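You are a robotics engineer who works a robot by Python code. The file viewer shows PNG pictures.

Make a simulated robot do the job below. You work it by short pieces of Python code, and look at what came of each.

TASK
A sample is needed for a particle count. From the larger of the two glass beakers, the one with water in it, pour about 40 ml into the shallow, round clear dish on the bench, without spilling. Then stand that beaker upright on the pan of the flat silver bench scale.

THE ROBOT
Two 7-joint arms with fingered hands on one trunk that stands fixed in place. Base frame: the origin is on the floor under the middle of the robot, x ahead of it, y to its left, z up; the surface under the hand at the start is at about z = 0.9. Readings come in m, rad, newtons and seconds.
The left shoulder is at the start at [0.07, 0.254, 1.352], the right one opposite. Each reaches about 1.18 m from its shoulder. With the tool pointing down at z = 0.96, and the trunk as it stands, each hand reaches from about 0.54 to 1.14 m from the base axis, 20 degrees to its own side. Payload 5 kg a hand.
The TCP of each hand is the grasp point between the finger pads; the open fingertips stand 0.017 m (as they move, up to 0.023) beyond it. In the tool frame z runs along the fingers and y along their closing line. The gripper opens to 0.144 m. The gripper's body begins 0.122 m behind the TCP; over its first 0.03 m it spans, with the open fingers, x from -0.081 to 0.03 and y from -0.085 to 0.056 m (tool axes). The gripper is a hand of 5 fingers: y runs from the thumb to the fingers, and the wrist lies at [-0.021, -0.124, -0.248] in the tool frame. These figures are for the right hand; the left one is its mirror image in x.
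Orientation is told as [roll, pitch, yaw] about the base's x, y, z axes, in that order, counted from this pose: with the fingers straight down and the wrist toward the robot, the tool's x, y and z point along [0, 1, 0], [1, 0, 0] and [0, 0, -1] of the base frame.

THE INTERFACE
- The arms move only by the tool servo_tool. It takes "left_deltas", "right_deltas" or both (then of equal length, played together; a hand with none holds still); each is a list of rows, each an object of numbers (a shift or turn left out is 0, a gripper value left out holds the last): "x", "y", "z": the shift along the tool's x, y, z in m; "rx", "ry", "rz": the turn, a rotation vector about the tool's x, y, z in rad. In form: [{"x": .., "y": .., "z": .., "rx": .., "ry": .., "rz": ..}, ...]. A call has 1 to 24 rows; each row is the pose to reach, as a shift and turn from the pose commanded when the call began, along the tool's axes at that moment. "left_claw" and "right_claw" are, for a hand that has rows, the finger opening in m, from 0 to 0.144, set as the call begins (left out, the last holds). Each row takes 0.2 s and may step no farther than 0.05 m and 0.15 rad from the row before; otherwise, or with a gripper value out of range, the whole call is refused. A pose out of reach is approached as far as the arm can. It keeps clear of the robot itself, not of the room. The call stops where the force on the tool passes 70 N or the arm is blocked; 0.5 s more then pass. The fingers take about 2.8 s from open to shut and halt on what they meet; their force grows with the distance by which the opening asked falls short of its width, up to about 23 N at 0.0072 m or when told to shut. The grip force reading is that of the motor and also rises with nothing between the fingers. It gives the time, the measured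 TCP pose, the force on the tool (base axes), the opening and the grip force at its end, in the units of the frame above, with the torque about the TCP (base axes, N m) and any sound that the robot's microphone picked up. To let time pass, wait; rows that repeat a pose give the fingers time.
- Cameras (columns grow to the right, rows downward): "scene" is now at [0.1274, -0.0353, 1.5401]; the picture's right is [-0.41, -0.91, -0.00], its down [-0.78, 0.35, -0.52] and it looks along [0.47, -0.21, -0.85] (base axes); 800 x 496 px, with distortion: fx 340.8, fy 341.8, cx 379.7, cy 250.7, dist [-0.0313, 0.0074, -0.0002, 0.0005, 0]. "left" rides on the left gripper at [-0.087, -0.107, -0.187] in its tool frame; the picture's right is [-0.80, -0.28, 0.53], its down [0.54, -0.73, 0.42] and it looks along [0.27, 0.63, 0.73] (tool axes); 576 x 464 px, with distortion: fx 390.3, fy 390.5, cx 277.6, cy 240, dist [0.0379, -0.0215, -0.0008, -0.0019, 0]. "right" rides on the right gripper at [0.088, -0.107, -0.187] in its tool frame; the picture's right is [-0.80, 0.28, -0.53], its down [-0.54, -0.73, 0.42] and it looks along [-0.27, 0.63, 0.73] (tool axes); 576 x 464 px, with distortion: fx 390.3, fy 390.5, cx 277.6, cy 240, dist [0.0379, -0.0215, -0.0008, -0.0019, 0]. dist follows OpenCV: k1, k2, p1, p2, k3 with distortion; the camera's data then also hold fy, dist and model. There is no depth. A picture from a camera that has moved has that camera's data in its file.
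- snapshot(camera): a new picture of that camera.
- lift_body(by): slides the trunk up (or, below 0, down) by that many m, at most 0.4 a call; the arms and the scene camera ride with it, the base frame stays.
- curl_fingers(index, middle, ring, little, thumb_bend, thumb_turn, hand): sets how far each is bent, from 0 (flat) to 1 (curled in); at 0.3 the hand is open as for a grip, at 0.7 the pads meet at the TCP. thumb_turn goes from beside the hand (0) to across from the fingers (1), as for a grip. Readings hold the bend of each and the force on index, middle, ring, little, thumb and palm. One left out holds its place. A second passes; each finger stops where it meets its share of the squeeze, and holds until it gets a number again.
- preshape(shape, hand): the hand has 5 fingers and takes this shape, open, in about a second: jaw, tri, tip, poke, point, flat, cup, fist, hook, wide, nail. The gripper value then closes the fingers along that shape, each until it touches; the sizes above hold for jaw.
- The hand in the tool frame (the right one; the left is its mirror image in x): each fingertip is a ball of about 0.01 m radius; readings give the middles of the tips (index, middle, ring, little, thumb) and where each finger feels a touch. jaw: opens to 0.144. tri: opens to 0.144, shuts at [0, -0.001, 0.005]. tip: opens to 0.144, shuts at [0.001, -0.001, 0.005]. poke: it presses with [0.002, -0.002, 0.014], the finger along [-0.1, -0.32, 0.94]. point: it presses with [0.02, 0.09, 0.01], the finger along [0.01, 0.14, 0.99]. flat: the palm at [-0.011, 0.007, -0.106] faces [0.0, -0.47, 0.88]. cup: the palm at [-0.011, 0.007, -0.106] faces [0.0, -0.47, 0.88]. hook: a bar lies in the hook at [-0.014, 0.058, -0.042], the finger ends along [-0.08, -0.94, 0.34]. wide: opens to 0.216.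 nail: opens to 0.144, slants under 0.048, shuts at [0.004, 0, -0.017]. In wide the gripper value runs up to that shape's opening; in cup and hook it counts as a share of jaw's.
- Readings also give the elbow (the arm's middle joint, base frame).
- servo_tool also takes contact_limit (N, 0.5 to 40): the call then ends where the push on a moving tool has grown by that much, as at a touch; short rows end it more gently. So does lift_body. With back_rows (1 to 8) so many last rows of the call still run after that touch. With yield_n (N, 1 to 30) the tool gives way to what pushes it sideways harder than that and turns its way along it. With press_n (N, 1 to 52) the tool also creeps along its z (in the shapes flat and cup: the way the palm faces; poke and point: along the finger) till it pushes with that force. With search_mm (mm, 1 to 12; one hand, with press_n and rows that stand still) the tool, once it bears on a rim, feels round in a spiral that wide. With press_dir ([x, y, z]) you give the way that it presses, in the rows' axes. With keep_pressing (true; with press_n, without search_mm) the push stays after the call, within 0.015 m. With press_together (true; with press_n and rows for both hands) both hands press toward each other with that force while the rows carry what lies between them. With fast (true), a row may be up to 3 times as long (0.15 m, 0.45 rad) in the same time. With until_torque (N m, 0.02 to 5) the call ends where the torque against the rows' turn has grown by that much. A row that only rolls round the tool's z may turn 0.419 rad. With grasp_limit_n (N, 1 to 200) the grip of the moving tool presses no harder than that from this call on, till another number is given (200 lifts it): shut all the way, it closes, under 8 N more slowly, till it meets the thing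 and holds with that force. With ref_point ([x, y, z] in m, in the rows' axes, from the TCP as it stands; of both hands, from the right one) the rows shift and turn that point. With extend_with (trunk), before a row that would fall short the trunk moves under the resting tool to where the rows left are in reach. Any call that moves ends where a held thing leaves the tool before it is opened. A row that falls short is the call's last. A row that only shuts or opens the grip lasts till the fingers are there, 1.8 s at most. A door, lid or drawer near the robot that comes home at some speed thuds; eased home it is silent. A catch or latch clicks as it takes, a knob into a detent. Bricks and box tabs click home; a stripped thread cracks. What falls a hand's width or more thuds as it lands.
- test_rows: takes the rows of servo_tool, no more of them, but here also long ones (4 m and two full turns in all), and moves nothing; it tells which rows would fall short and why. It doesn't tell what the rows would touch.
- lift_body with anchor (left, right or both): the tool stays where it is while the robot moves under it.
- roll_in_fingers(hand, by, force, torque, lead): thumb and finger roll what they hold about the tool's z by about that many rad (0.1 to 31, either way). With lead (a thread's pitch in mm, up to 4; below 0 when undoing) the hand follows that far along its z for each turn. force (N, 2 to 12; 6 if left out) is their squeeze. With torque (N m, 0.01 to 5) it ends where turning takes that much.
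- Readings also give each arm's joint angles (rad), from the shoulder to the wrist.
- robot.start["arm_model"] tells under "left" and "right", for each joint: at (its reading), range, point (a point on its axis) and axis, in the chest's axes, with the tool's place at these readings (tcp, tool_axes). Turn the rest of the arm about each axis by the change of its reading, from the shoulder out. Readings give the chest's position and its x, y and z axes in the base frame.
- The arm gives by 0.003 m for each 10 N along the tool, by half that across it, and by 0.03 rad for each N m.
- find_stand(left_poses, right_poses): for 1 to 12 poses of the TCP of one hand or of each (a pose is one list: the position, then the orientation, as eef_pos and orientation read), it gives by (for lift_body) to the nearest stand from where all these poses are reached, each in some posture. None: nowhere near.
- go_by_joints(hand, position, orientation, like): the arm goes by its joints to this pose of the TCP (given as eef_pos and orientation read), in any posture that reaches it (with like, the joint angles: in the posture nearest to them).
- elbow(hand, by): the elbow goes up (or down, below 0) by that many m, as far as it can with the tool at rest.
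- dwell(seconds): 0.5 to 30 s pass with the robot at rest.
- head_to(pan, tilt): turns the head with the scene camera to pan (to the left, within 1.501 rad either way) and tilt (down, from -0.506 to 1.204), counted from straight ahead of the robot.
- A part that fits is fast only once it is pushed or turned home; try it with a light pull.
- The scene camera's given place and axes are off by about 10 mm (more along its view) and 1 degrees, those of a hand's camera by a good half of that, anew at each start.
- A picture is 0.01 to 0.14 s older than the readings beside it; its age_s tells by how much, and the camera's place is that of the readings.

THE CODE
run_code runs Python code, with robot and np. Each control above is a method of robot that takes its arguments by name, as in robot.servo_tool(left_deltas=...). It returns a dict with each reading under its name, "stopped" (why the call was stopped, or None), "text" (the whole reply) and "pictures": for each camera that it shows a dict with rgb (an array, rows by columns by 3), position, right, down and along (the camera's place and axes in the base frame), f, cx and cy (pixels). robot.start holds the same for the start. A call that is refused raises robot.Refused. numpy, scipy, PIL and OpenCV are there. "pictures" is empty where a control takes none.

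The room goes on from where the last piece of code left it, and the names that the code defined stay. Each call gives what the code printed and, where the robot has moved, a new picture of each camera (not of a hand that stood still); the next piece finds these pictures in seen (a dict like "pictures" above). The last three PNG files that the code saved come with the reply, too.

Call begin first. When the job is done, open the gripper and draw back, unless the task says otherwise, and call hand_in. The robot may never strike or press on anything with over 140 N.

Request:
begin()

```text
The code runs in /workdir/runs/start0.
clock: 0.0
left_eef_pos: [0.8333, -0.0394, 1.2156]
left_orientation: [0.001, 0.003, 0.001]
left_contact_force: [0.7, 0.5, 0.1]
left_wrist_torque: [0.0, 0.0, 0.02]
left_grip_width: 0.1435
left_finger_force: 0.0
left_shape: jaw
left_bend: [0.3, 0.3, 0.3, 0.3, 0.3, 0.97]
left_finger forces: [0.1, 0.0, 0.0, 0.1, 0.0, 0.0]
left_fingertips: [[-0.0088, 0.0812, 0.0053], [0.0159, 0.0817, 0.0063], [0.0388, 0.0836, 0.0002], [0.0607, 0.0802, -0.0272], [0.0005, -0.0825, 0.0026]]
left_joint angles: [1.075, -0.063, -0.529, 1.541, 0.173, -1.936, 0.572]
left_elbow: [0.4949, 0.2068, 1.159]
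right_eef_pos: [0.5186, -0.6595, 1.1695]
right_orientation: [0.0, -0.001, 0.0]
right_contact_force: [0.0, -0.4, 0.2]
right_wrist_torque: [-0.01, -0.01, 0.0]
right_grip_width: 0.1436
right_finger_force: 0.1
right_shape: jaw
right_bend: [0.3, 0.3, 0.3, 0.3, 0.3, 0.97]
right_finger forces: [0.0, 0.1, 0.0, 0.1, 0.1, 0.1]
right_fingertips: [[0.0091, 0.0809, 0.0048], [-0.0158, 0.0815, 0.0054], [-0.0393, 0.083, 0.0002], [-0.0613, 0.0805, -0.027], [0.0003, -0.0826, 0.0024]]
right_joint angles: [-0.065, 2.566, -0.778, 2.033, 0.628, 0.286, 1.613]
right_elbow: [0.1218, -0.5308, 1.7312]
trunk travel left (down, up): [-0.45, 0.49]
chest position: [0.007, -0.004, 1.352]
chest axes: [[1.0, 0.0002, -0.005], [-0.0002, 1.0, 0.0027], [0.005, -0.0027, 1.0]]
head pan, tilt: [-0.419, 1.019]
at 0 s; pictures: scene, right, left
```

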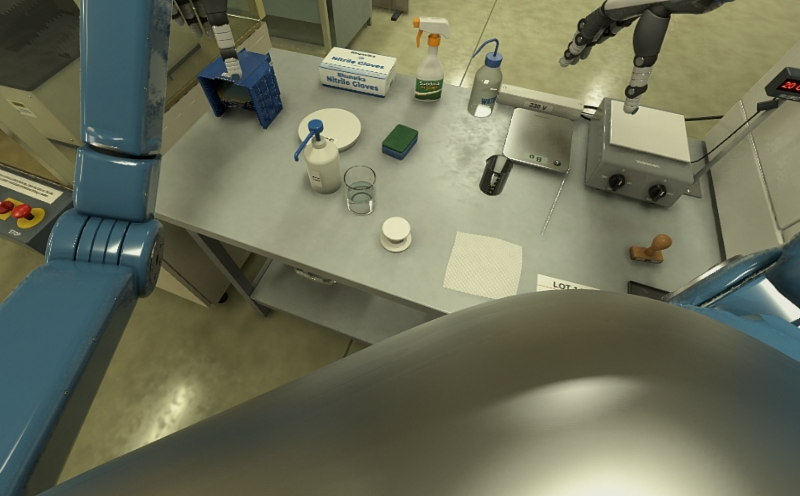

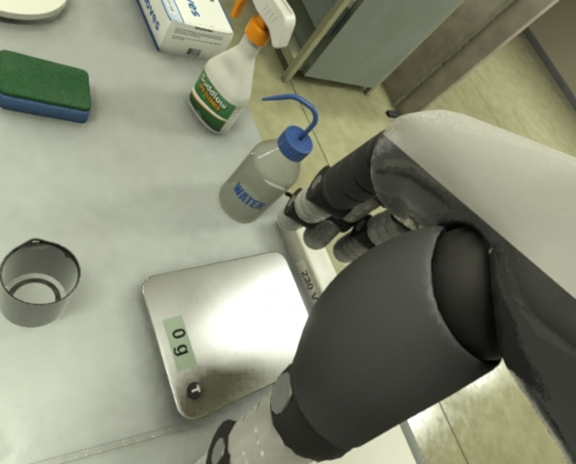

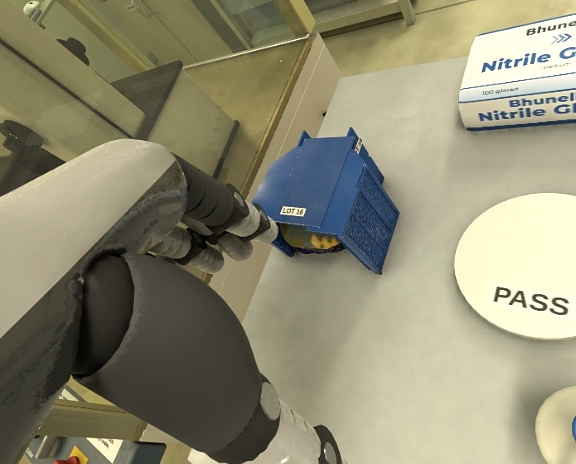

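```python
from PIL import Image
import cv2
print(robot.start.keys())
print(robot.start['arm_model'])
for k,p in robot.start['pictures'].items():
    print(k,{a:(b if a!='rgb' else b.shape) for a,b in p.items()})
def crop(p,x0,y0,x1,y1,s,name):
    im=Image.fromarray(p['rgb'] if isinstance(p,dict) else p).crop((x0,y0,x1,y1)).resize((int((x1-x0)*s),int((y1-y0)*s)),Image.LANCZOS); im.save(name)
crop(robot.start['pictures']['scene'],270,80,600,310,4,'a.png')
crop(robot.start['pictures']['scene'],480,60,800,320,4,'b.png')
```

```text
dict_keys(['stopped', 'text', 'clock', 'left_eef_pos', 'left_orientation', 'left_contact_force', 'left_wrist_torque', 'left_grip_width', 'left_finger_force', 'left_shape', 'left_bend', 'left_finger forces', 'left_fingertips', 'left_joint angles', 'left_elbow', 'right_eef_pos', 'right_orientation', 'right_contact_force', 'right_wrist_torque', 'right_grip_width', 'right_finger_force', 'right_shape', 'right_bend', 'right_finger forces', 'right_fingertips', 'right_joint angles', 'right_elbow', 'trunk travel left (down, up)', 'chest position', 'chest axes', 'head pan, tilt', 'pictures', 'arm_model'])
{'left': {'at': [1.07565, -0.06301, -0.52866, 1.54043, 0.17209, -1.93627, 0.57317], 'range': [[-1.15192, 2.96706], [-0.40143, 2.56563], [-2.56563, 2.56563], [0.03491, 2.51327], [-2.86234, 2.86234], [-2.00713, 2.00713], [-3.00197, 3.00197]], 'point': [[0.0632, 0.1754, 0.0003], [0.0632, 0.2574, 0.0001], [0.1868, 0.2484, -0.0659], [0.4886, 0.2097, -0.1924], [0.5751, 0.1385, -0.1041], [0.6941, -0.0093, 0.1202], [0.7275, -0.0095, 0.0766]], 'axis': [[0.0, -1.0, 0.0027], [0.4707, 0.0024, 0.8823], [-0.8805, 0.0643, 0.4696], [-0.2854, -0.8629, -0.417], [-0.4049, 0.5029, -0.7636], [-0.4299, -0.8418, -0.3264], [-0.6089, 0.0034, 0.7932]], 'slides': [False, False, False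, False, False, False, False], 'tcp': [0.8206, -0.0317, -0.1268], 'tool_axes': [[-0.0002, 1.0, -0.0045], [1.0, 0.0002, 0.009], [0.009, -0.0045, -0.9999]]}, 'right': {'at': [-0.0644, 2.56494, -0.77807, 2.03331, 0.62762, 0.28588, 1.61268], 'range': [[-1.15192, 2.96706], [-0.40143, 2.56563], [-2.56563, 2.56563], [0.03491, 2.51327], [-2.86234, 2.86234], [-2.00713, 2.00713], [-3.00197, 3.00197]], 'point': [[0.0632, -0.168, 0.0012], [0.0632, -0.25, 0.0015], [0.0702, -0.3262, 0.1192], [0.1107, -0.5248, 0.3789], [0.2051, -0.5906, 0.2947], [0.3795, -0.6744, 0.0737], [0.413, -0.6747, 0.0301]], 'axis': [[0.0, -1.0, 0.0027], [-0.9982, 0.0002, 0.0594], [0.0498, -0.5429, 0.8383], [0.7238, 0.598, 0.3443], [0.5937, -0.2855, -0.7523], [0.7923, 0.0442, 0.6085], [0.6092, -0.0039, -0.793]], 'slides': [False, False, False, False, False, False, False], 'tcp': [0.5061, -0.6543, -0.1735], 'tool_axes': [[0.0005, 1.0, -0.0046], [1.0, -0.0004, 0.0093], [0.0093, -0.0046, -0.9999]]}}
scene {'position': array([ 0.1274, -0.0353,  1.5401]), 'right': array([-4.073e-01, -9.133e-01, -5.000e-04]), 'down': array([-0.7808,  0.3485, -0.5186]), 'along': array([ 0.4738, -0.2109, -0.855 ]), 'f': 340.8, 'cx': 379.7, 'cy': 250.7, 'fy': 341.8, 'dist': array([-0.0313,  0.0074, -0.0002,  0.0005,  0.    ]), 'model': 'radial', 'age_s': 0.092, 'rgb': (496, 800, 3)}
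right {'position': array([ 0.4107, -0.5725,  1.3556]), 'right': array([ 0.2856, -0.797 ,  0.5323]), 'down': array([-0.7255, -0.5427, -0.4232]), 'along': array([ 0.6262, -0.2653, -0.7332]), 'f': 390.3, 'cx': 277.6, 'cy': 240.0, 'fy': 390.5, 'dist': array([ 0.0379, -0.0215, -0.0008, -0.0019,  0.    ]), 'model': 'radial', 'age_s': 0.107, 'rgb': (464, 576, 3)}
left {'position': array([ 0.7259, -0.1268,  1.4033]), 'right': array([-0.2838, -0.7955, -0.5354]), 'down': array([-0.7272,  0.5425, -0.4206]), 'along': array([ 0.6251,  0.2698, -0.7325]), 'f': 390.3, 'cx': 277.6, 'cy': 240.0, 'fy': 390.5, 'dist': array([ 0.0379, -0.0215, -0.0008, -0.0019,  0.    ]), 'model': 'radial', 'age_s': 0.093, 'rgb': (464, 576, 3)}
at 0 s; pictures: a.png, b.png
```

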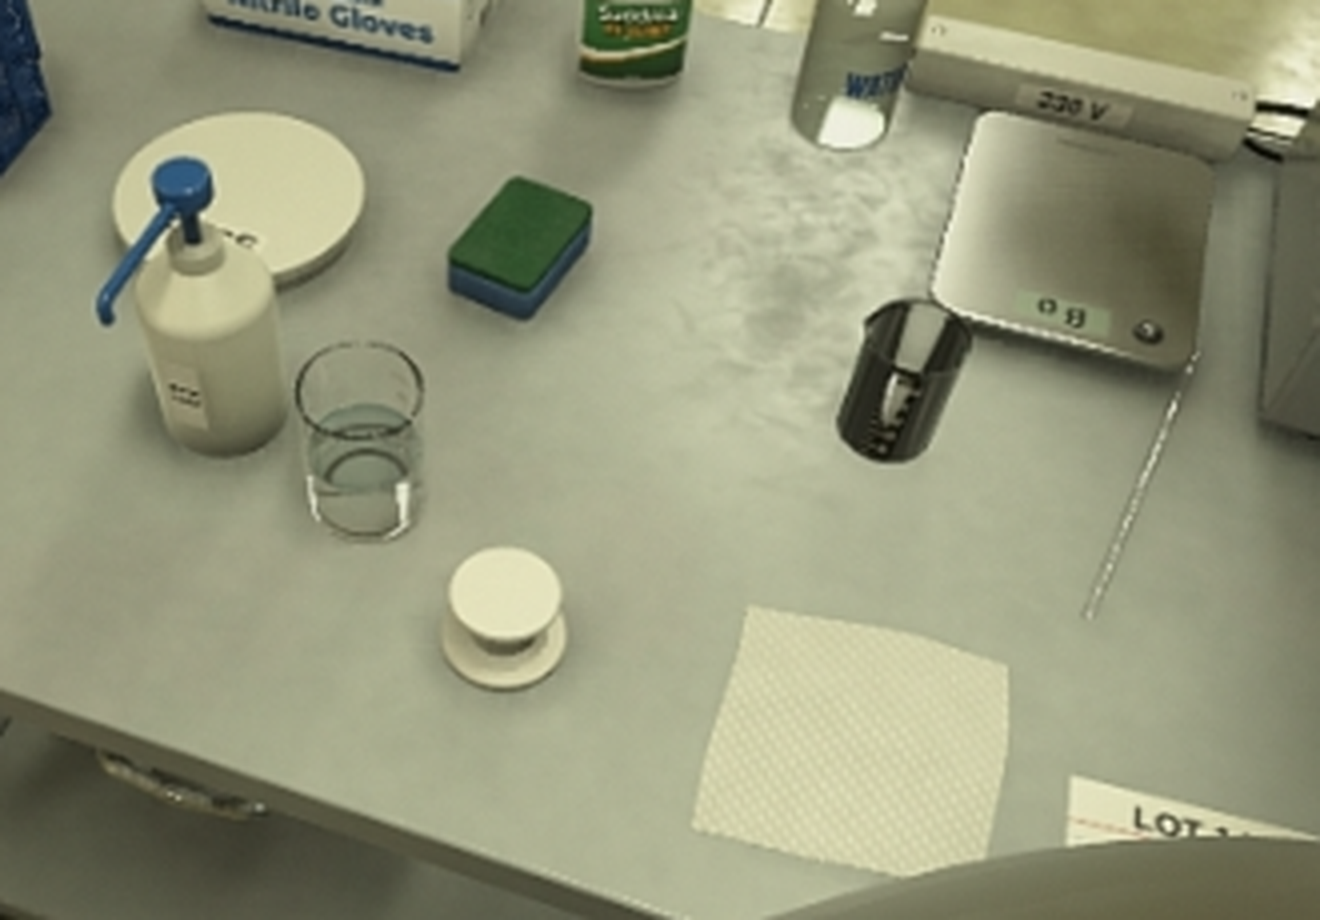

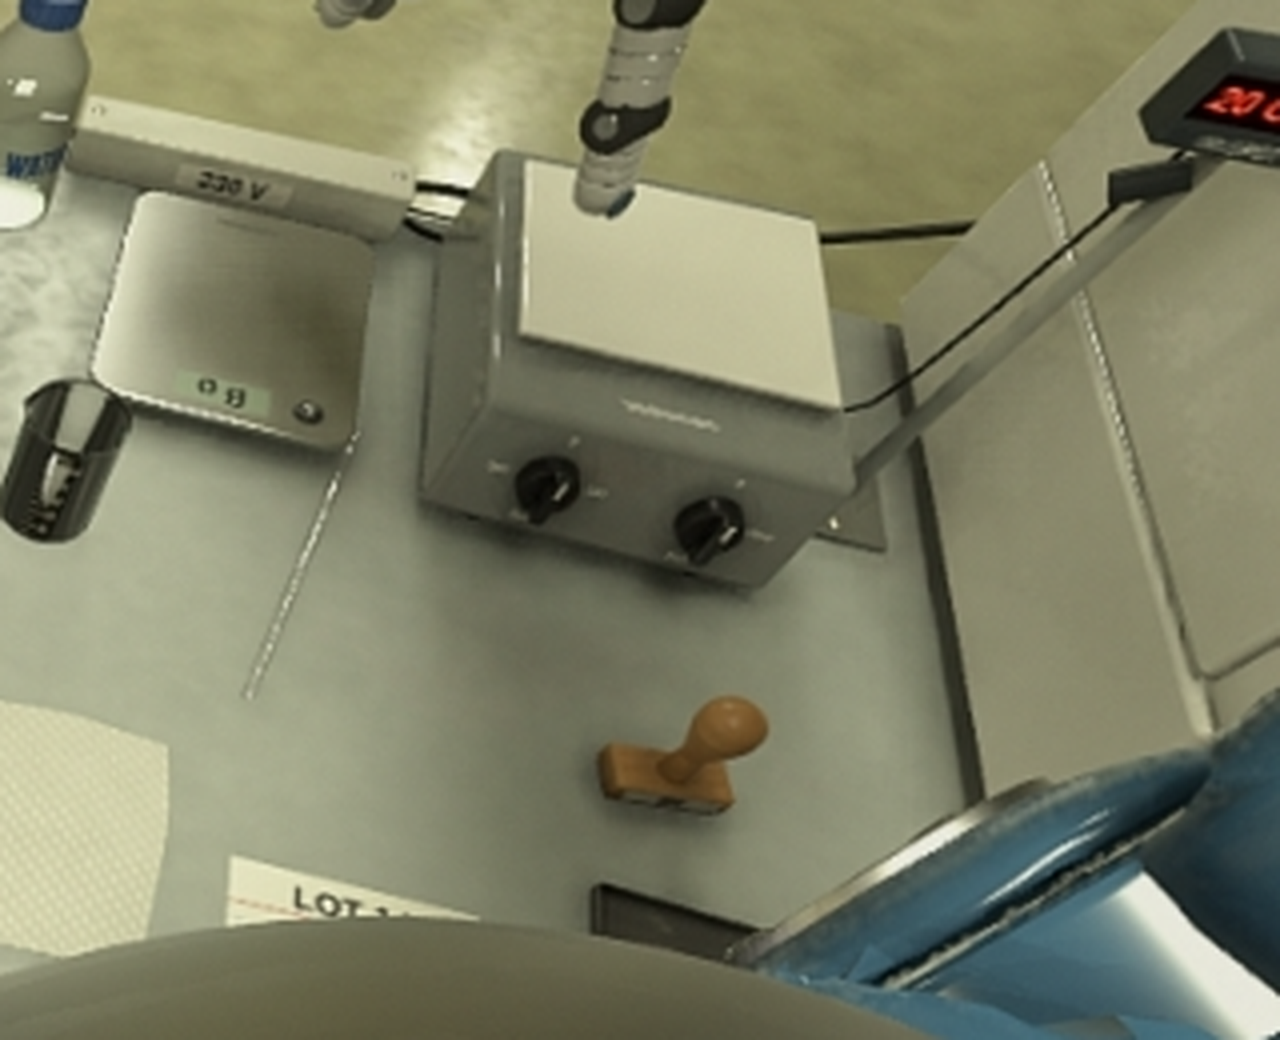

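```python
from scipy.spatial.transform import Rotation as Rot
def K(p): return np.array([[p['f'],0,p['cx']],[0,p['fy'],p['cy']],[0,0,1.]])
def Rc(p): return np.array([p['right'],p['down'],p['along']]).T
def ray(p,u,v):
    n=cv2.undistortPoints(np.array([[[u,v]]],float),K(p),np.array(p['dist'],float))[0,0]
    d=Rc(p)@np.array([n[0],n[1],1.]); return d/np.linalg.norm(d)
def onz(p,u,v,z=0.9):
    d=ray(p,u,v); o=np.array(p['position']); return o+d*(z-o[2])/d[2]
def proj(p,P):
    P=np.atleast_2d(np.array(P,float)); c=(P-np.array(p['position']))@Rc(p)
    uv,_=cv2.projectPoints(c,np.zeros(3),np.zeros(3),K(p),np.array(p['dist'],float)); return uv[:,0]
def tri(obs):
    A=np.zeros((3,3));b=np.zeros(3)
    for p,u,v in obs:
        d=ray(p,u,v);M=np.eye(3)-np.outer(d,d);A+=M;b+=M@np.array(p['position'])
    X=np.linalg.solve(A,b); return X,[np.round(proj(p,X)[0]-[u,v],1) for p,u,v in obs]
np.set_printoptions(precision=4,suppress=True)
S0=robot.start['pictures']
s=S0['scene']
for n,uv in dict(beaker=(361,203),spool=(396,238),small=(491,185),scale=(537,140),soap=(325,182),cloth=(483,265),edge1=(160,215),edge2=(440,315),corner=(222,107)).items(): print(n,onz(s,*uv))
r=robot.head_to(pan=-0.9,tilt=0.95); a=robot.snapshot(camera='scene')['pictures']['scene']; crop(a,0,0,800,496,1.8,'a.png');H1=a
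r=robot.head_to(pan=0.1,tilt=0.9); a=robot.snapshot(camera='scene')['pictures']['scene']; crop(a,0,0,800,496,1.8,'b.png');H2=a
r=robot.head_to(pan=-0.42,tilt=0.8)
```

```text
beaker [ 0.6224 -0.2066  0.9   ]
spool [ 0.4976 -0.2402  0.9   ]
small [ 0.5436 -0.5249  0.9   ]
scale [ 0.6307 -0.7352  0.9   ]
soap [ 0.7215 -0.1497  0.9   ]
cloth [ 0.359  -0.3811  0.9   ]
edge1 [0.7856 0.2439 0.9   ]
edge2 [ 0.2983 -0.2416  0.9   ]
corner [1.1333 0.034  0.9   ]
at 4 s; pictures: scene, a.png, b.png
```

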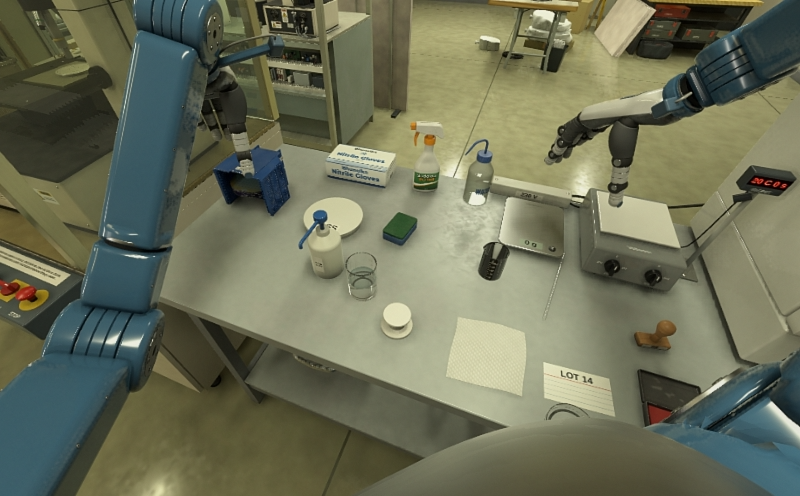

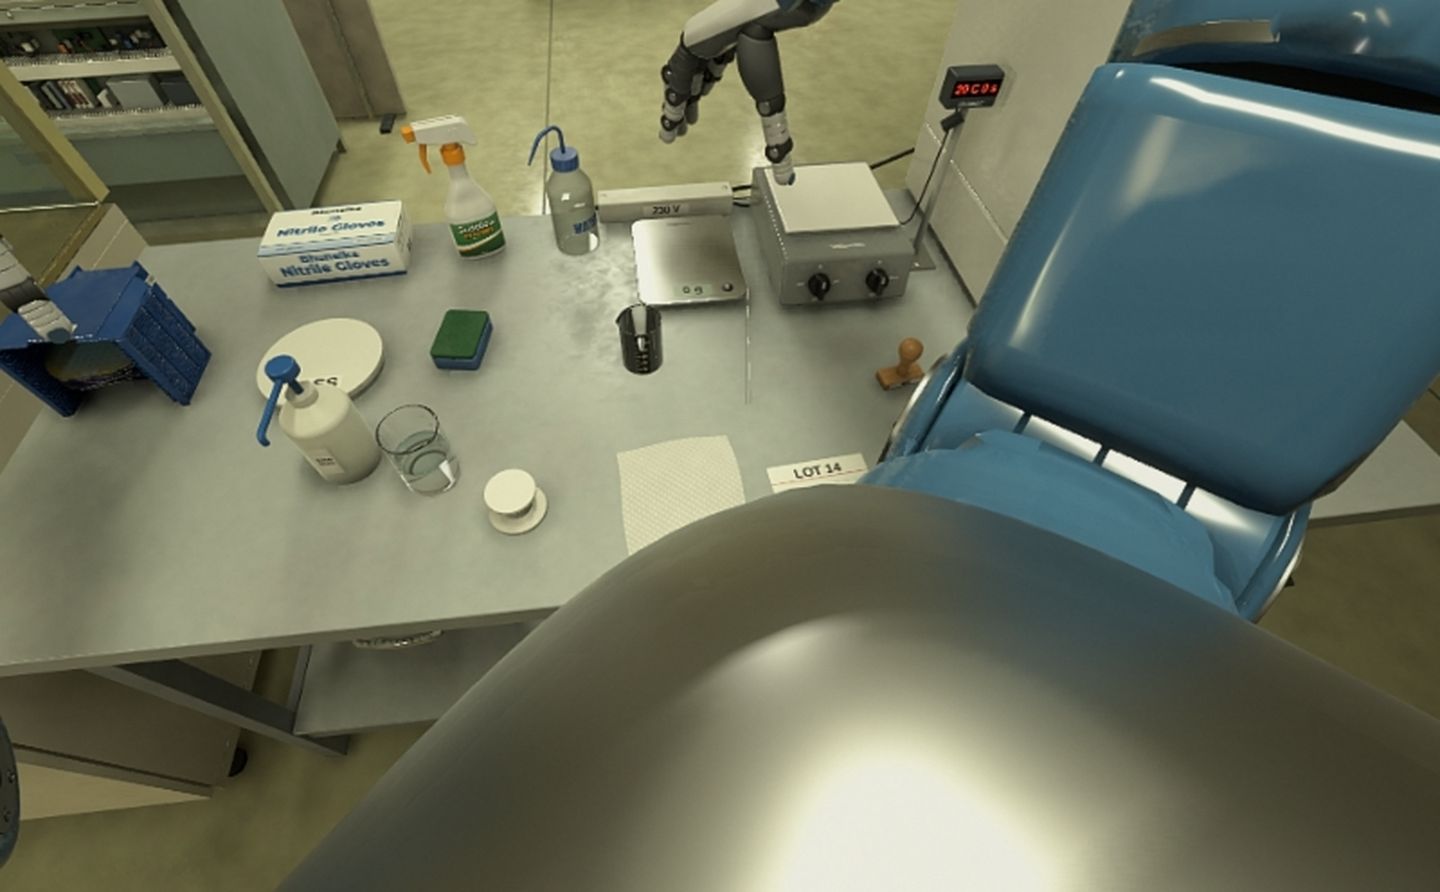

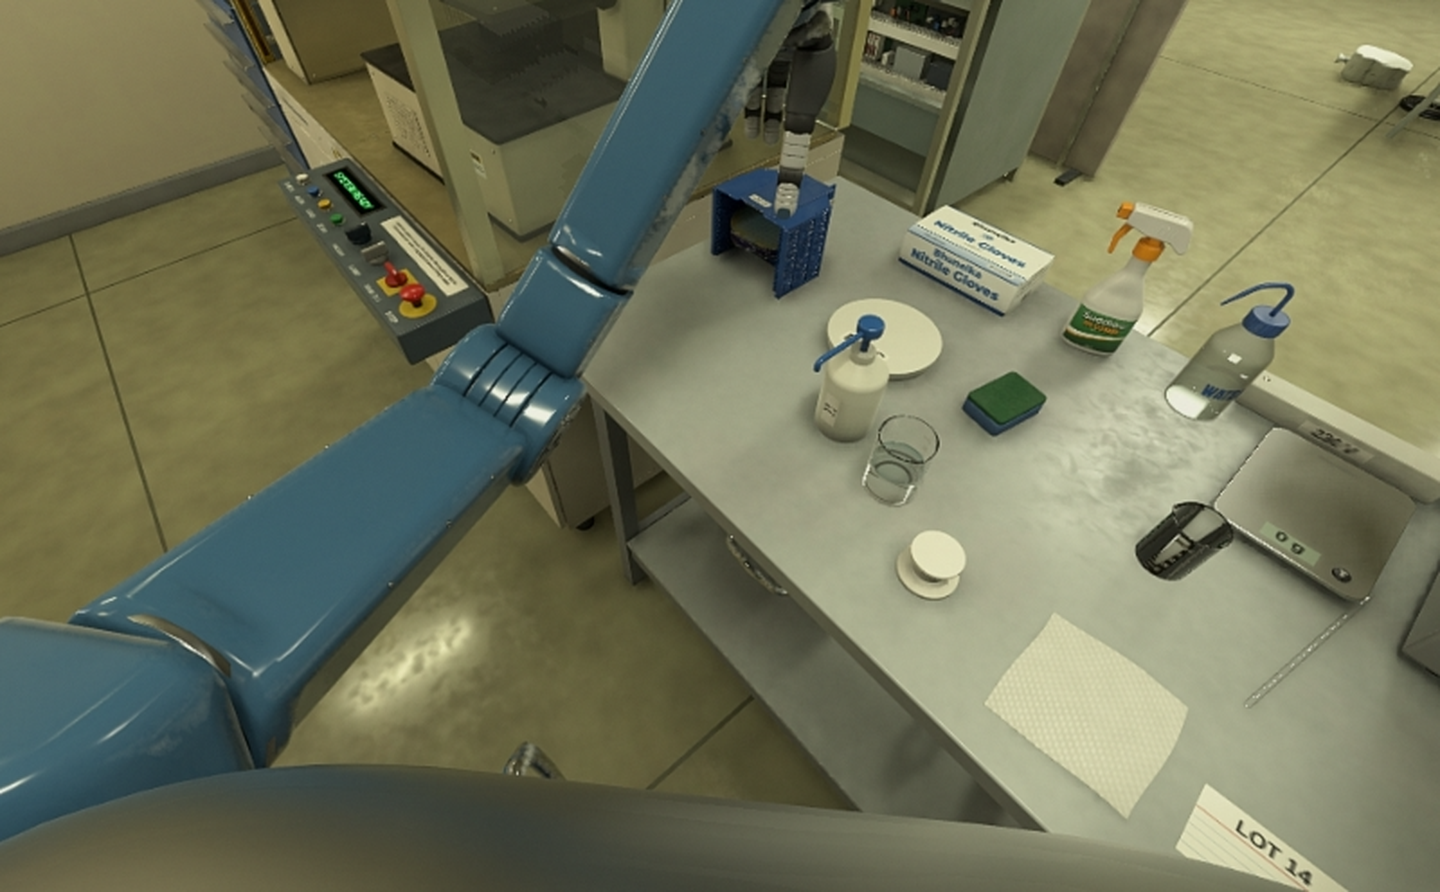

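```python
H3=seen['scene']; print(H3['position'], onz(H3,566,416))
r=robot.head_to(pan=-0.6,tilt=0.55); a=robot.snapshot(camera='scene')['pictures']['scene']; crop(a,0,0,800,496,1.8,'a.png');H4=a;print(a['position'])
r=robot.head_to(pan=-0.3,tilt=0.62); a=robot.snapshot(camera='scene')['pictures']['scene']; crop(a,400,200,800,496,3,'b.png');H5=a;print(a['position'])
```

```text
[ 0.141  -0.0413  1.5585] [ 0.1935 -0.4406  0.9   ]
[ 0.1425 -0.0624  1.5826]
[ 0.1535 -0.034   1.5759]
at 7 s; pictures: scene, a.png, b.png
```

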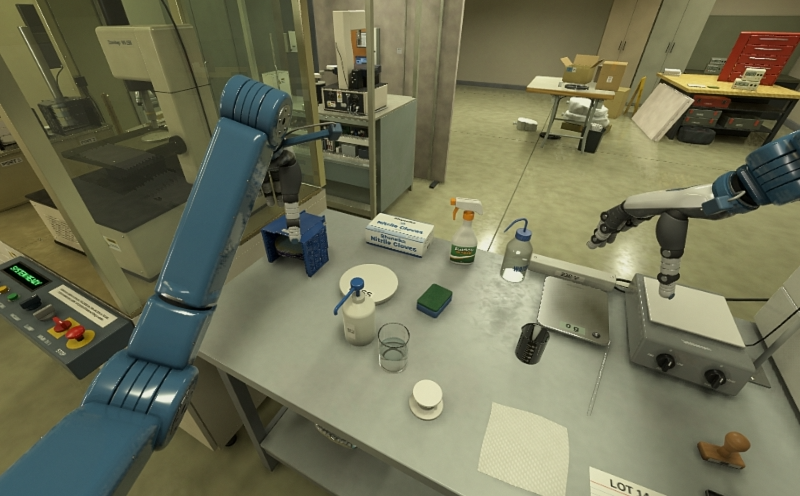

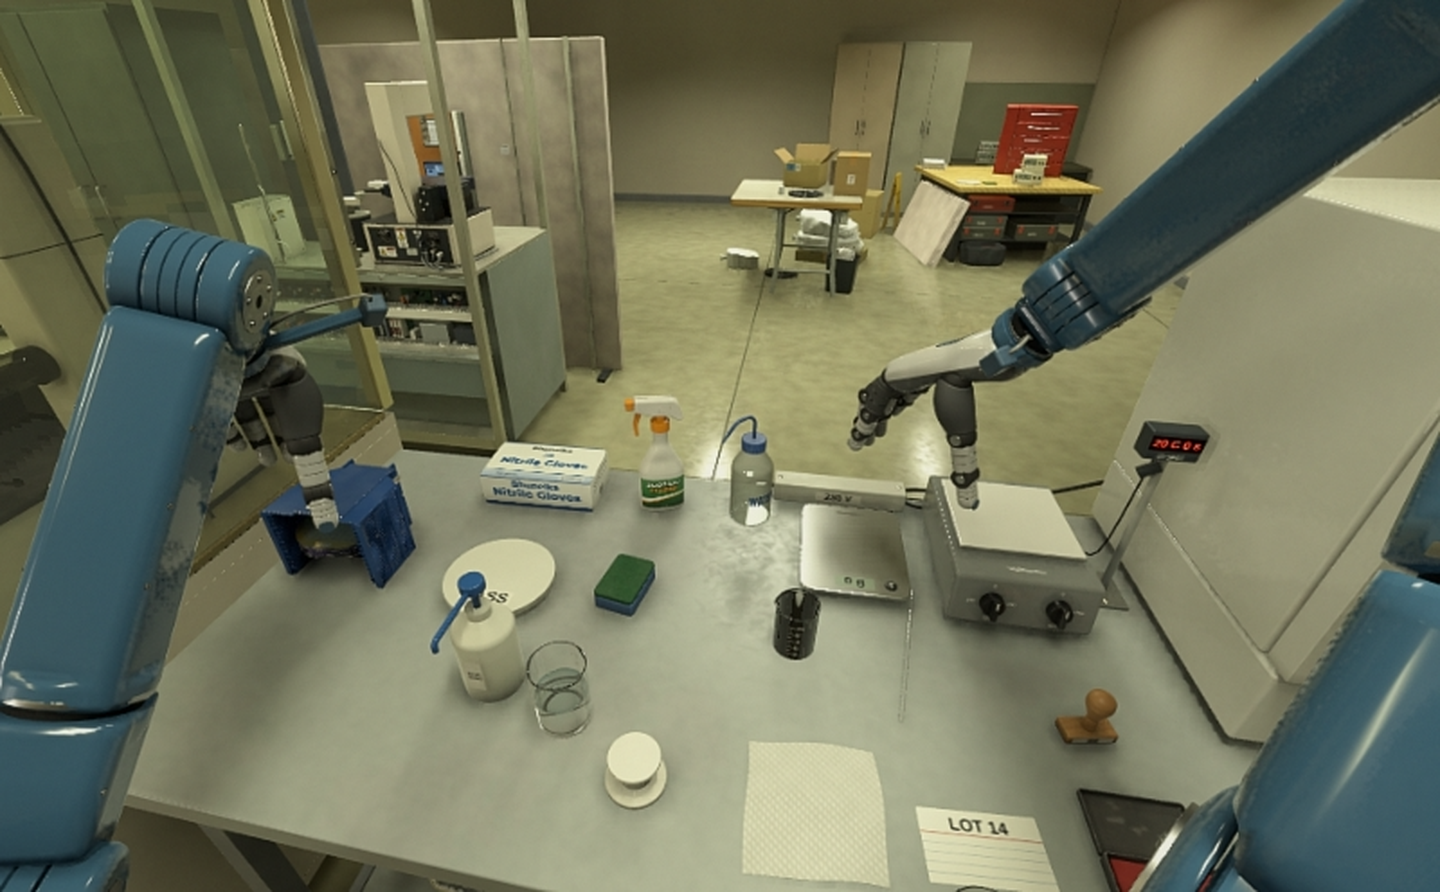

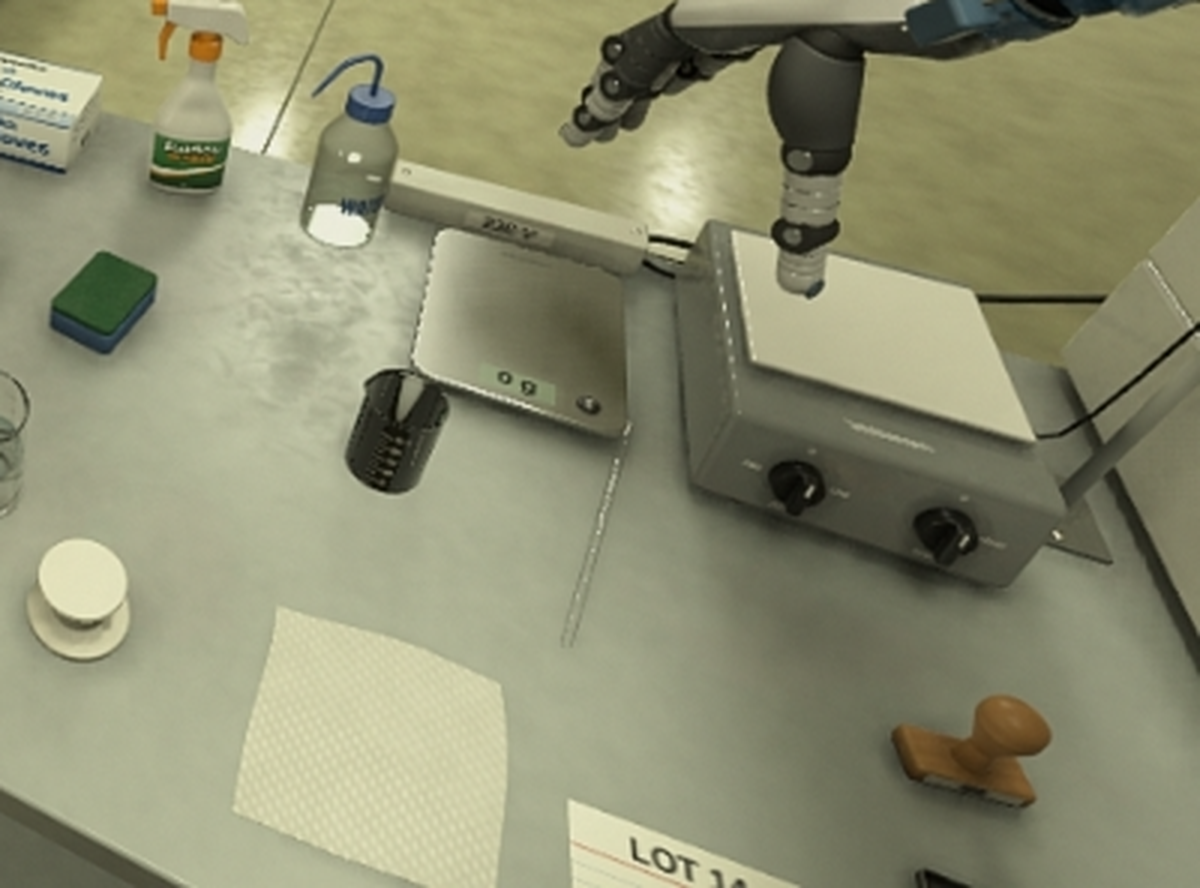

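```python
r=robot.head_to(pan=-0.42,tilt=0.72); a=robot.snapshot(camera='scene')['pictures']['scene']; crop(a,450,300,750,496,4,'a.png');H6=a;print(a['position'])
r=robot.head_to(pan=-0.85,tilt=0.66); a=robot.snapshot(camera='scene')['pictures']['scene']; crop(a,300,300,600,496,4,'b.png');H7=a;print(a['position'])
```

```text
[ 0.145  -0.0431  1.5659]
[ 0.1228 -0.0782  1.5718]
at 9 s; pictures: scene, a.png, b.png
```

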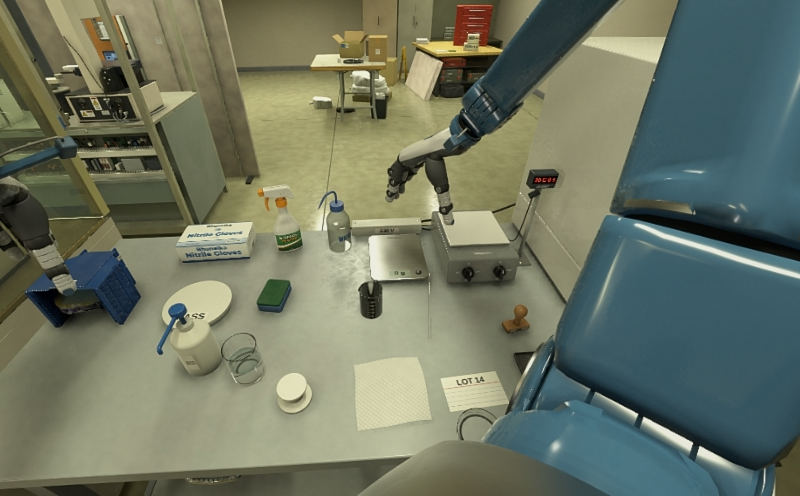

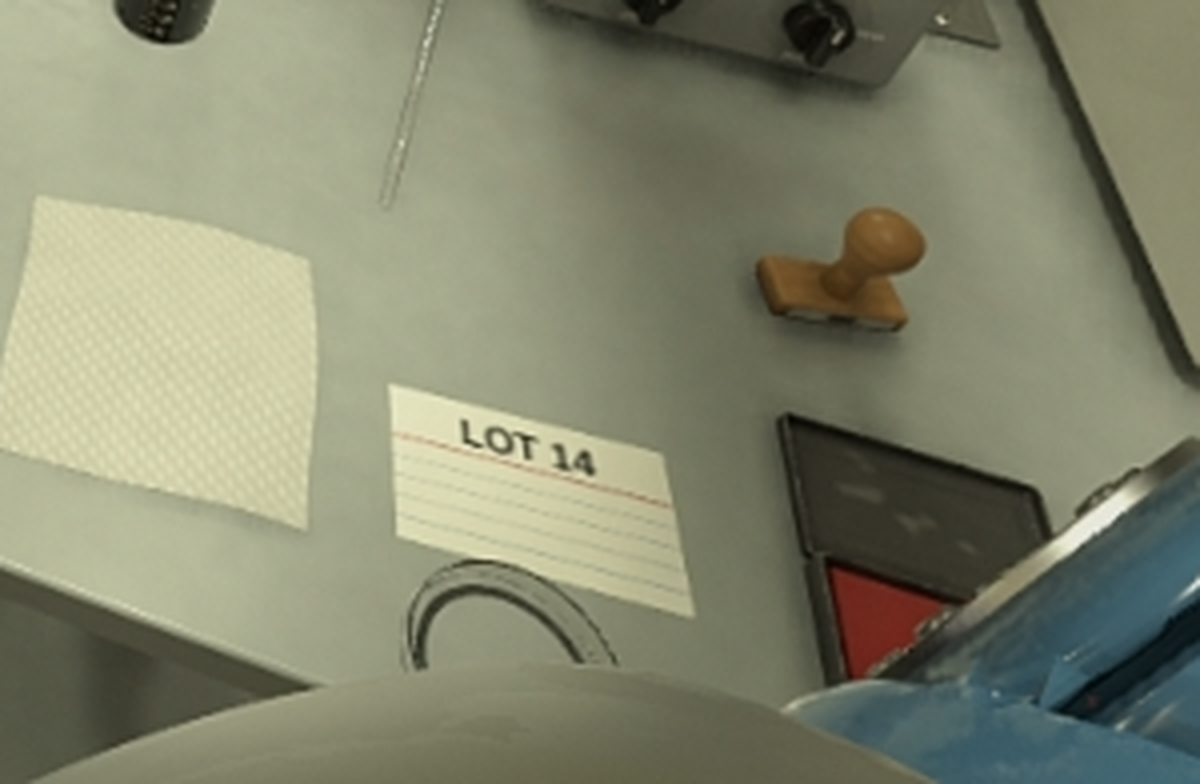

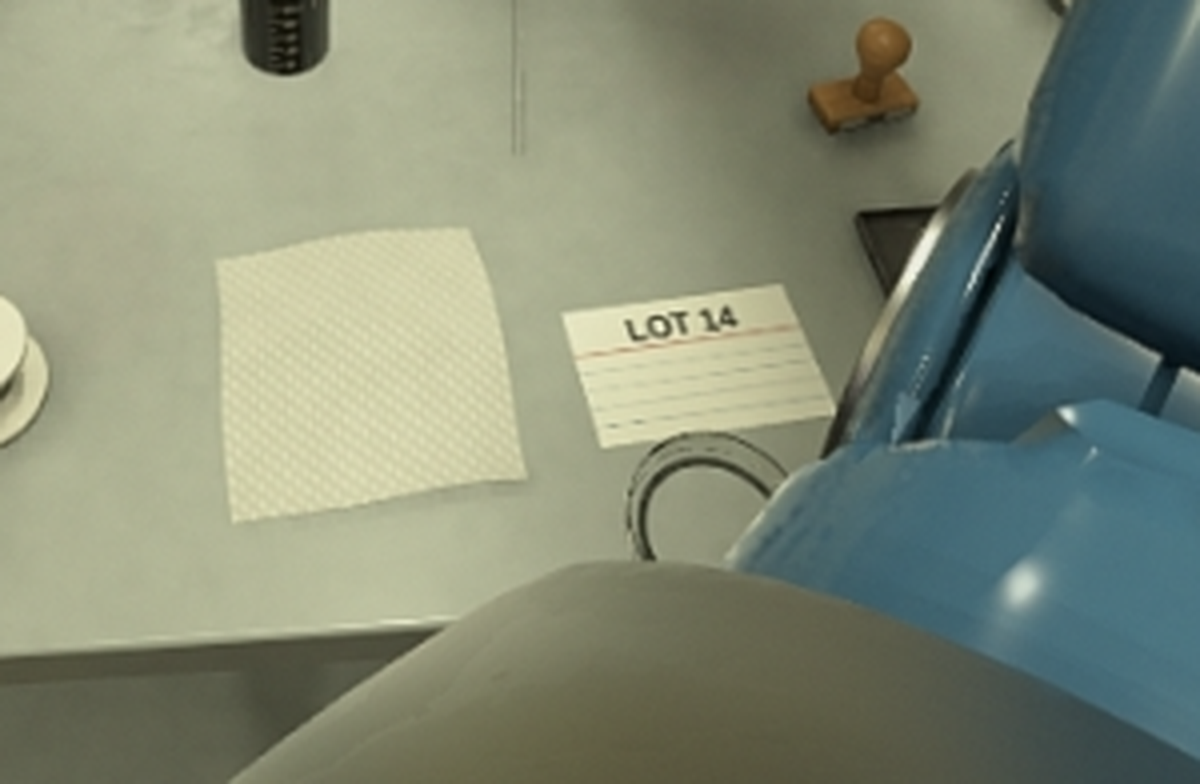

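```python
AM=robot.start['arm_model']
R0=np.array([[0,1,0],[1,0,0],[0,0,-1.]]).T
def ori2R(o): return Rot.from_euler('xyz',o).as_matrix()@R0
def R2ori(R): return Rot.from_matrix(R@R0.T).as_euler('xyz')
def fk(h,q,chest=None,allp=False):
    m=AM[h]; R=np.eye(3); t=np.zeros(3); pts=[];axs=[]
    for i in range(7):
        p=np.array(m['point'][i]);a=np.array(m['axis'][i]);a=a/np.linalg.norm(a)
        pts.append(R@p+t);axs.append(R@a)
        Ri=Rot.from_rotvec(a*(q[i]-m['at'][i])).as_matrix()
        t=t+R@(p-Ri@p);R=R@Ri
    P=R@np.array(m['tcp'])+t; T=R@np.array(m['tool_axes']).T
    cp,ca=chest if chest is not None else CH
    P=cp+ca@P;T=ca@T;pts=np.array([cp+ca@x for x in pts]);axs=np.array([ca@x for x in axs])
    return (P,T,pts,axs) if allp else (P,T)
CH=(np.array(robot.start['chest position']),np.array(robot.start['chest axes']).T)
for h in ('left','right'):
    P,T,pts,axs=fk(h,robot.start[h+'_joint angles'],allp=True);print(P,R2ori(T),robot.start[h+'_eef_pos']);print(pts)
print('dish',[onz(H6,450+u/4,300+v/4,0.9) for u,v in [(420,650),(490,592),(590,660)]])
print('dish',[onz(H7,300+u/4,300+v/4,0.9) for u,v in [(643,520),(700,462),(770,495)]])
print('wall',[onz(H4,u/1.8,v/1.8,0.9) for u,v in [(1095,520),(1230,740),(1262,742)]])
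print('edge',[onz(H4,u/1.8,v/1.8,0.9) for u,v in [(128,797),(560,880),(400,450),(720,480)]])
print('scale',[onz(H4,u/1.8,v/1.8,0.915) for u,v in [(803,505),(900,510),(912,597),(800,588)]])
print('hotplate',[onz(H4,u/1.8,v/1.8,0.9) for u,v in [(945,622),(1090,635)]])
print('stamp',onz(H4,1087/1.8,735/1.8),'pad',onz(H4,1078/1.8,792/1.8),'sponge',onz(H4,625/1.8,590/1.8,.915),'wash',onz(H4,752/1.8,510/1.8))
print(r['text'])
```

```text
[ 0.8267 -0.0355  1.2206] [-0.0014 -0.0036 -0.0017] [0.8333, -0.0394, 1.2156]
[[ 0.0702  0.1714  1.3525]
 [ 0.0701  0.2534  1.3525]
 [ 0.1934  0.2446  1.2858]
 [ 0.4945  0.2063  1.1574]
 [ 0.5814  0.1348  1.2451]
 [ 0.7015 -0.0136  1.4684]
 [ 0.7347 -0.0137  1.4246]]
[ 0.5124 -0.658   1.1745] [-0.0027 -0.004  -0.0007] [0.5186, -0.6595, 1.1695]
[[ 0.0702 -0.172   1.3524]
 [ 0.0703 -0.254   1.3525]
 [ 0.0779 -0.3304  1.47  ]
 [ 0.1199 -0.5294  1.7292]
 [ 0.2139 -0.5951  1.6444]
 [ 0.3871 -0.6785  1.4223]
 [ 0.4204 -0.6787  1.3786]]
dish [array([ 0.1965, -0.4014,  0.9   ]), array([ 0.2009, -0.4477,  0.9   ]), array([ 0.1622, -0.4662,  0.9   ])]
dish [array([ 0.2022, -0.4066,  0.9   ]), array([ 0.1955, -0.4499,  0.9   ]), array([ 0.1615, -0.4578,  0.9   ])]
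wall [array([ 0.4335, -1.1633,  0.9   ]), array([ 0.1233, -0.8564,  0.9   ]), array([ 0.0995, -0.8855,  0.9   ])]
edge [array([0.7949, 0.2459, 0.9   ]), array([ 0.4489, -0.1231,  0.9   ]), array([ 1.391 , -0.1886,  0.9   ]), array([ 0.9183, -0.6821,  0.9   ])]
scale [array([ 0.7532, -0.7441,  0.915 ]), array([ 0.6435, -0.8772,  0.915 ]), array([ 0.4934, -0.7188,  0.915 ]), array([ 0.6029, -0.5937,  0.915 ])]
hotplate [array([ 0.4411, -0.7321,  0.9   ]), array([ 0.3054, -0.883 ,  0.9   ])]
stamp [ 0.2284 -0.7195  0.9   ] pad [ 0.1987 -0.6398  0.9   ] sponge [ 0.7498 -0.3723  0.915 ] wash [ 0.8087 -0.6719  0.9   ]
clock: 9.1
left_eef_pos: [0.8333, -0.0386, 1.2157]
left_orientation: [0.001, 0.003, 0.001]
left_contact_force: [-0.9, 0.3, 0.4]
left_wrist_torque: [0.0, 0.03, -0.01]
left_grip_width: 0.1435
left_finger_force: 0.1
left_shape: jaw
left_bend: [0.3, 0.3, 0.3, 0.3, 0.3, 0.97]
left_finger forces: [0.0, 0.0, 0.1, 0.1, 0.0, 0.0]
left_fingertips: [[-0.0088, 0.0812, 0.0053], [0.0159, 0.0817, 0.0063], [0.0388, 0.0836, 0.0002], [0.0607, 0.0802, -0.0272], [0.0005, -0.0825, 0.0026]]
left_joint angles: [1.075, -0.063, -0.529, 1.539, 0.173, -1.937, 0.572]
left_elbow: [0.4949, 0.2068, 1.159]
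right_eef_pos: [0.5186, -0.6596, 1.1694]
right_orientation: [0.0, 0.001, 0.0]
right_contact_force: [0.2, -0.7, 0.3]
right_wrist_torque: [0.0, 0.02, -0.01]
right_grip_width: 0.1436
right_finger_force: 0.0
right_shape: jaw
right_bend: [0.3, 0.3, 0.3, 0.3, 0.3, 0.97]
right_finger forces: [0.0, 0.1, 0.0, 0.0, 0.0, 0.0]
right_fingertips: [[0.0091, 0.0809, 0.0048], [-0.0158, 0.0815, 0.0054], [-0.0393, 0.083, 0.0002], [-0.0613, 0.0805, -0.027], [0.0003, -0.0826, 0.0024]]
right_joint angles: [-0.066, 2.566, -0.778, 2.032, 0.628, 0.288, 1.614]
right_elbow: [0.118, -0.5282, 1.7259]
trunk travel left (down, up): [-0.45, 0.49]
chest position: [0.0069, -0.004, 1.352]
chest axes: [[1.0, 0.0, -0.005], [0.0, 1.0, 0.0028], [0.005, -0.0028, 1.0]]
head pan, tilt: [-0.85, 0.66]
at 9 s; pictures: none, as the robot has not moved
```

```python
from scipy.optimize import least_squares
from scipy.spatial.transform import Slerp
LAST=r
def upd(r):
    global LAST,CH
    if 'right_eef_pos' in r:
        LAST=r; CH=(np.array(r['chest position']),np.array(r['chest axes']).T)
    return r
def pose(h): return np.array(LAST[h+'_eef_pos']),ori2R(LAST[h+'_orientation'])
def ik(h,P,T,q0,dz=0,w=0.01):
    lo,hi=np.array(AM[h]['range']).T; ch=(CH[0]+[0,0,dz],CH[1]); q0=np.clip(q0,lo+1e-3,hi-1e-3)
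    def f(q):
        p,t=fk(h,q,ch); return np.r_[(p-P),0.3*Rot.from_matrix(t@T.T).as_rotvec(),w*0.1*(q-q0)]
    s=least_squares(f,q0,bounds=(lo,hi),max_nfev=60); return s.x,np.linalg.norm(s.fun[:6])
def mkrows(h,way,sp=0.03,sr=0.1,start=None):
    p0,T0=start if start is not None else pose(h); out=[]; pa,Ta=p0,T0
    for P,T in way:
        P=np.array(P,float); rv=Rot.from_matrix(Ta.T@T).as_rotvec()
        n=max(1,int(np.ceil(max(np.linalg.norm(P-pa)/sp,np.linalg.norm(rv)/sr))))
        for i in range(1,n+1):
            out.append((pa+(P-pa)*i/n,Ta@Rot.from_rotvec(rv*i/n).as_matrix()))
        pa,Ta=P,T
    return out
def torows(ps,p0,T0):
    rows=[]
    for P,T in ps:
        d=T0.T@(P-p0); rv=Rot.from_matrix(T0.T@T).as_rotvec()
        rows.append(dict(x=float(d[0]),y=float(d[1]),z=float(d[2]),rx=float(rv[0]),ry=float(rv[1]),rz=float(rv[2])))
    return rows
def test(h,way):
    p0,T0=pose(h); return robot.test_rows(**{h+'_deltas':torows([(np.array(P,float),T) for P,T in way],p0,T0)})['text']
def st(h):
    r=LAST; print(h,'t',r['clock'],'pos',r[h+'_eef_pos'],'ori',r[h+'_orientation'],'F',r[h+'_contact_force'],'w',r[h+'_grip_width'],'\n  q',r[h+'_joint angles'],'elb',r[h+'_elbow'],'stop',r['stopped'])
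def move(h,way,sp=0.03,sr=0.1,**kw):
    ps=mkrows(h,way,sp,sr); p0,T0=pose(h)
    while ps:
        c,ps=ps[:24],ps[24:]
        r=upd(robot.servo_tool(**{h+'_deltas':torows(c,p0,T0)},**kw))
        if r['stopped']: print('STOP',r['stopped']); break
        p0,T0=pose(h)
        if np.linalg.norm(p0-c[-1][0])>0.015: print('SHORT',p0,c[-1][0]); break
    st(h); return r
def snap(c): return robot.snapshot(camera=c)['pictures'][c]
CAM={'right':(np.array([0.088,-0.107,-0.187]),np.array([[-0.80,0.28,-0.53],[-0.54,-0.73,0.42],[-0.27,0.63,0.73]]).T),
     'left':(np.array([-0.087,-0.107,-0.187]),np.array([[-0.80,-0.28,0.53],[0.54,-0.73,0.42],[0.27,0.63,0.73]]).T)}
for h in CAM:
    p=S0[h];P=np.array(robot.start[h+'_eef_pos']);T=ori2R(robot.start[h+'_orientation'])
    CAM[h]=(T.T@(p['position']-P),T.T@Rc(p)); print(CAM[h])
def vcam(h,P,T):
    R=T@CAM[h][1]; d=dict(S0[h]); d.update(position=np.array(P)+T@CAM[h][0],right=R[:,0],down=R[:,1],along=R[:,2]); return d
def side(yaw,pitch,roll=0):
    # tool z horizontal at yaw, pitched down; x up (right hand)
    T=np.array([[0,0,1],[0,-1,0],[1,0,0.]]).T
    return Rot.from_euler('z',yaw,degrees=True).as_matrix()@Rot.from_euler('y',pitch,degrees=True).as_matrix()@Rot.from_euler('x',roll,degrees=True).as_matrix()@T
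B=np.array([0.62,-0.205,0.95])
for P,T in [([0.55,-0.35,1.2],ori2R([0,0,0])),([0.55,-0.33,1.15],ori2R([0,0,0.4])),([0.55,-0.3,1.12],side(45,45))]:
    v=vcam('right',P,T); print(v['position'],proj(v,B)); print(test('right',[(P,T)]))
```

```text
(array([ 0.087 , -0.1077, -0.1862]), array([[-0.797 , -0.5427, -0.2653],
       [ 0.2861, -0.7259,  0.6255],
       [-0.532 ,  0.4225,  0.7338]]))
(array([-0.0871, -0.108 , -0.1875]), array([[-0.7958,  0.5428,  0.2684],
       [-0.283 , -0.7254,  0.6276],
       [ 0.5355,  0.4233,  0.7309]]))
[ 0.4423 -0.263   1.3862] [[ 61.463  262.5136]]
right hand would fall short: row 1 (row 1: joint 2, 7 at its end (1 is at the shoulder); short by 0.172 m and 0.017 rad; another posture of the arm reaches the last pose; with extend_with the robot looks for a place from which the rows are in reach)
right fingertips at the last pose, as now bent (base frame): [[0.629, -0.341, 1.197], [0.63, -0.366, 1.196], [0.631, -0.389, 1.202], [0.628, -0.411, 1.228], [0.465, -0.35, 1.198]]
[ 0.4169 -0.2918  1.3362] [[144.3638 242.1609]]
right hand would fall short: row 1 (row 1: joint 2, 7 at its end (1 is at the shoulder); short by 0.047 m and 0.052 rad; another posture of the arm reaches the last pose; with extend_with the robot looks for a place from which the rows are in reach)
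right fingertips at the last pose, as now bent (base frame): [[0.619, -0.29, 1.147], [0.63, -0.313, 1.146], [0.64, -0.334, 1.152], [0.646, -0.355, 1.178], [0.472, -0.362, 1.148]]
[ 0.4242 -0.2734  1.3132] [[191.591  414.9412]]
right hand would fall short: row 1 (row 1: joint 4 at its end (1 is at the shoulder); short by 0.113 m and 0.349 rad; the last pose is in reach with the trunk moved by 0.15 m; with extend_with the robot looks for a place from which the rows are in reach)
right fingertips at the last pose, as now bent (base frame): [[0.612, -0.35, 1.124], [0.601, -0.363, 1.106], [0.587, -0.378, 1.094], [0.561, -0.4, 1.097], [0.491, -0.24, 1.119]]
at 9 s; pictures: scene
```

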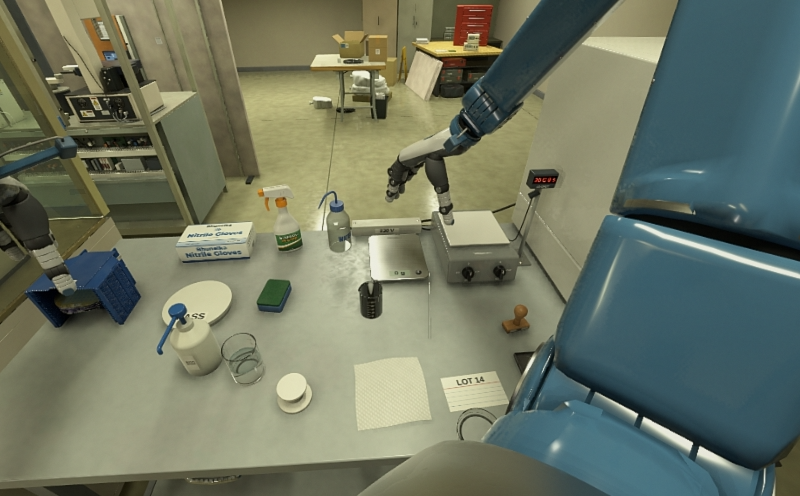

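```python
for z in (1.0,1.05,1.08,1.1): print(z,onz(S0['scene'],315,126,z),onz(H4,472/1.8,582/1.8,z))
for z in (0.98,0.99,1.0,1.01): print(z,onz(S0['scene'],360,177.5,z))
for z in (0.93,0.94,0.95): print(z,onz(S0['scene'],396.3,228.5,z))
print(onz(S0['scene'],396.3,239.5,0.905))
for P,T in [([0.70,-0.04,1.22],ori2R([0,0,-0.8])),([0.62,0.0,1.2],ori2R([0,0,-1.0])),([0.56,-0.04,1.15],ori2R([0,0,-0.8])),([0.56,-0.04,1.15],ori2R([0,0,-0.4]))]:
    v=vcam('left',P,T); print(v['position'],proj(v,B)); print(test('left',[(P,T)]))
```

```text
1.0 [ 0.8082 -0.1688  1.    ] [ 0.8011 -0.1698  1.    ]
1.05 [ 0.7452 -0.1565  1.05  ] [ 0.7446 -0.1606  1.05  ]
1.08 [ 0.7073 -0.149   1.08  ] [ 0.7107 -0.1551  1.08  ]
1.1 [ 0.6821 -0.1441  1.1   ] [ 0.6881 -0.1514  1.1   ]
0.98 [ 0.6281 -0.2106  0.98  ]
0.99 [ 0.6191 -0.2074  0.99  ]
1.0 [ 0.6102 -0.2043  1.    ]
1.01 [ 0.6013 -0.2012  1.01  ]
0.93 [ 0.5023 -0.2418  0.93  ]
0.94 [ 0.4961 -0.2384  0.94  ]
0.95 [ 0.49   -0.2351  0.95  ]
[ 0.4908 -0.2375  0.905 ]
[ 0.5622 -0.0232  1.4075] [[526.2004 262.0741]]
every row is in reach
left fingertips at the last pose, as now bent (base frame): [[0.748, -0.103, 1.217], [0.767, -0.086, 1.216], [0.784, -0.071, 1.222], [0.797, -0.053, 1.249], [0.64, 0.021, 1.218]]
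[0.4883 0.0439 1.3875] [[416.4553 215.014 ]]
every row is in reach
left fingertips at the last pose, as now bent (base frame): [[0.654, -0.071, 1.196], [0.676, -0.059, 1.195], [0.696, -0.047, 1.202], [0.713, -0.033, 1.229], [0.573, 0.072, 1.198]]
[ 0.4222 -0.0232  1.3375] [[380.0753 220.8362]]
every row is in reach
left fingertips at the last pose, as now bent (base frame): [[0.608, -0.103, 1.146], [0.627, -0.086, 1.145], [0.644, -0.071, 1.151], [0.658, -0.053, 1.178], [0.501, 0.021, 1.148]]
[ 0.4266 -0.0782  1.3375] [[443.915  217.6402]]
every row is in reach
left fingertips at the last pose, as now bent (base frame): [[0.629, -0.078, 1.146], [0.64, -0.056, 1.145], [0.65, -0.035, 1.151], [0.656, -0.013, 1.178], [0.482, -0.006, 1.148]]
at 9 s; pictures: scene
```

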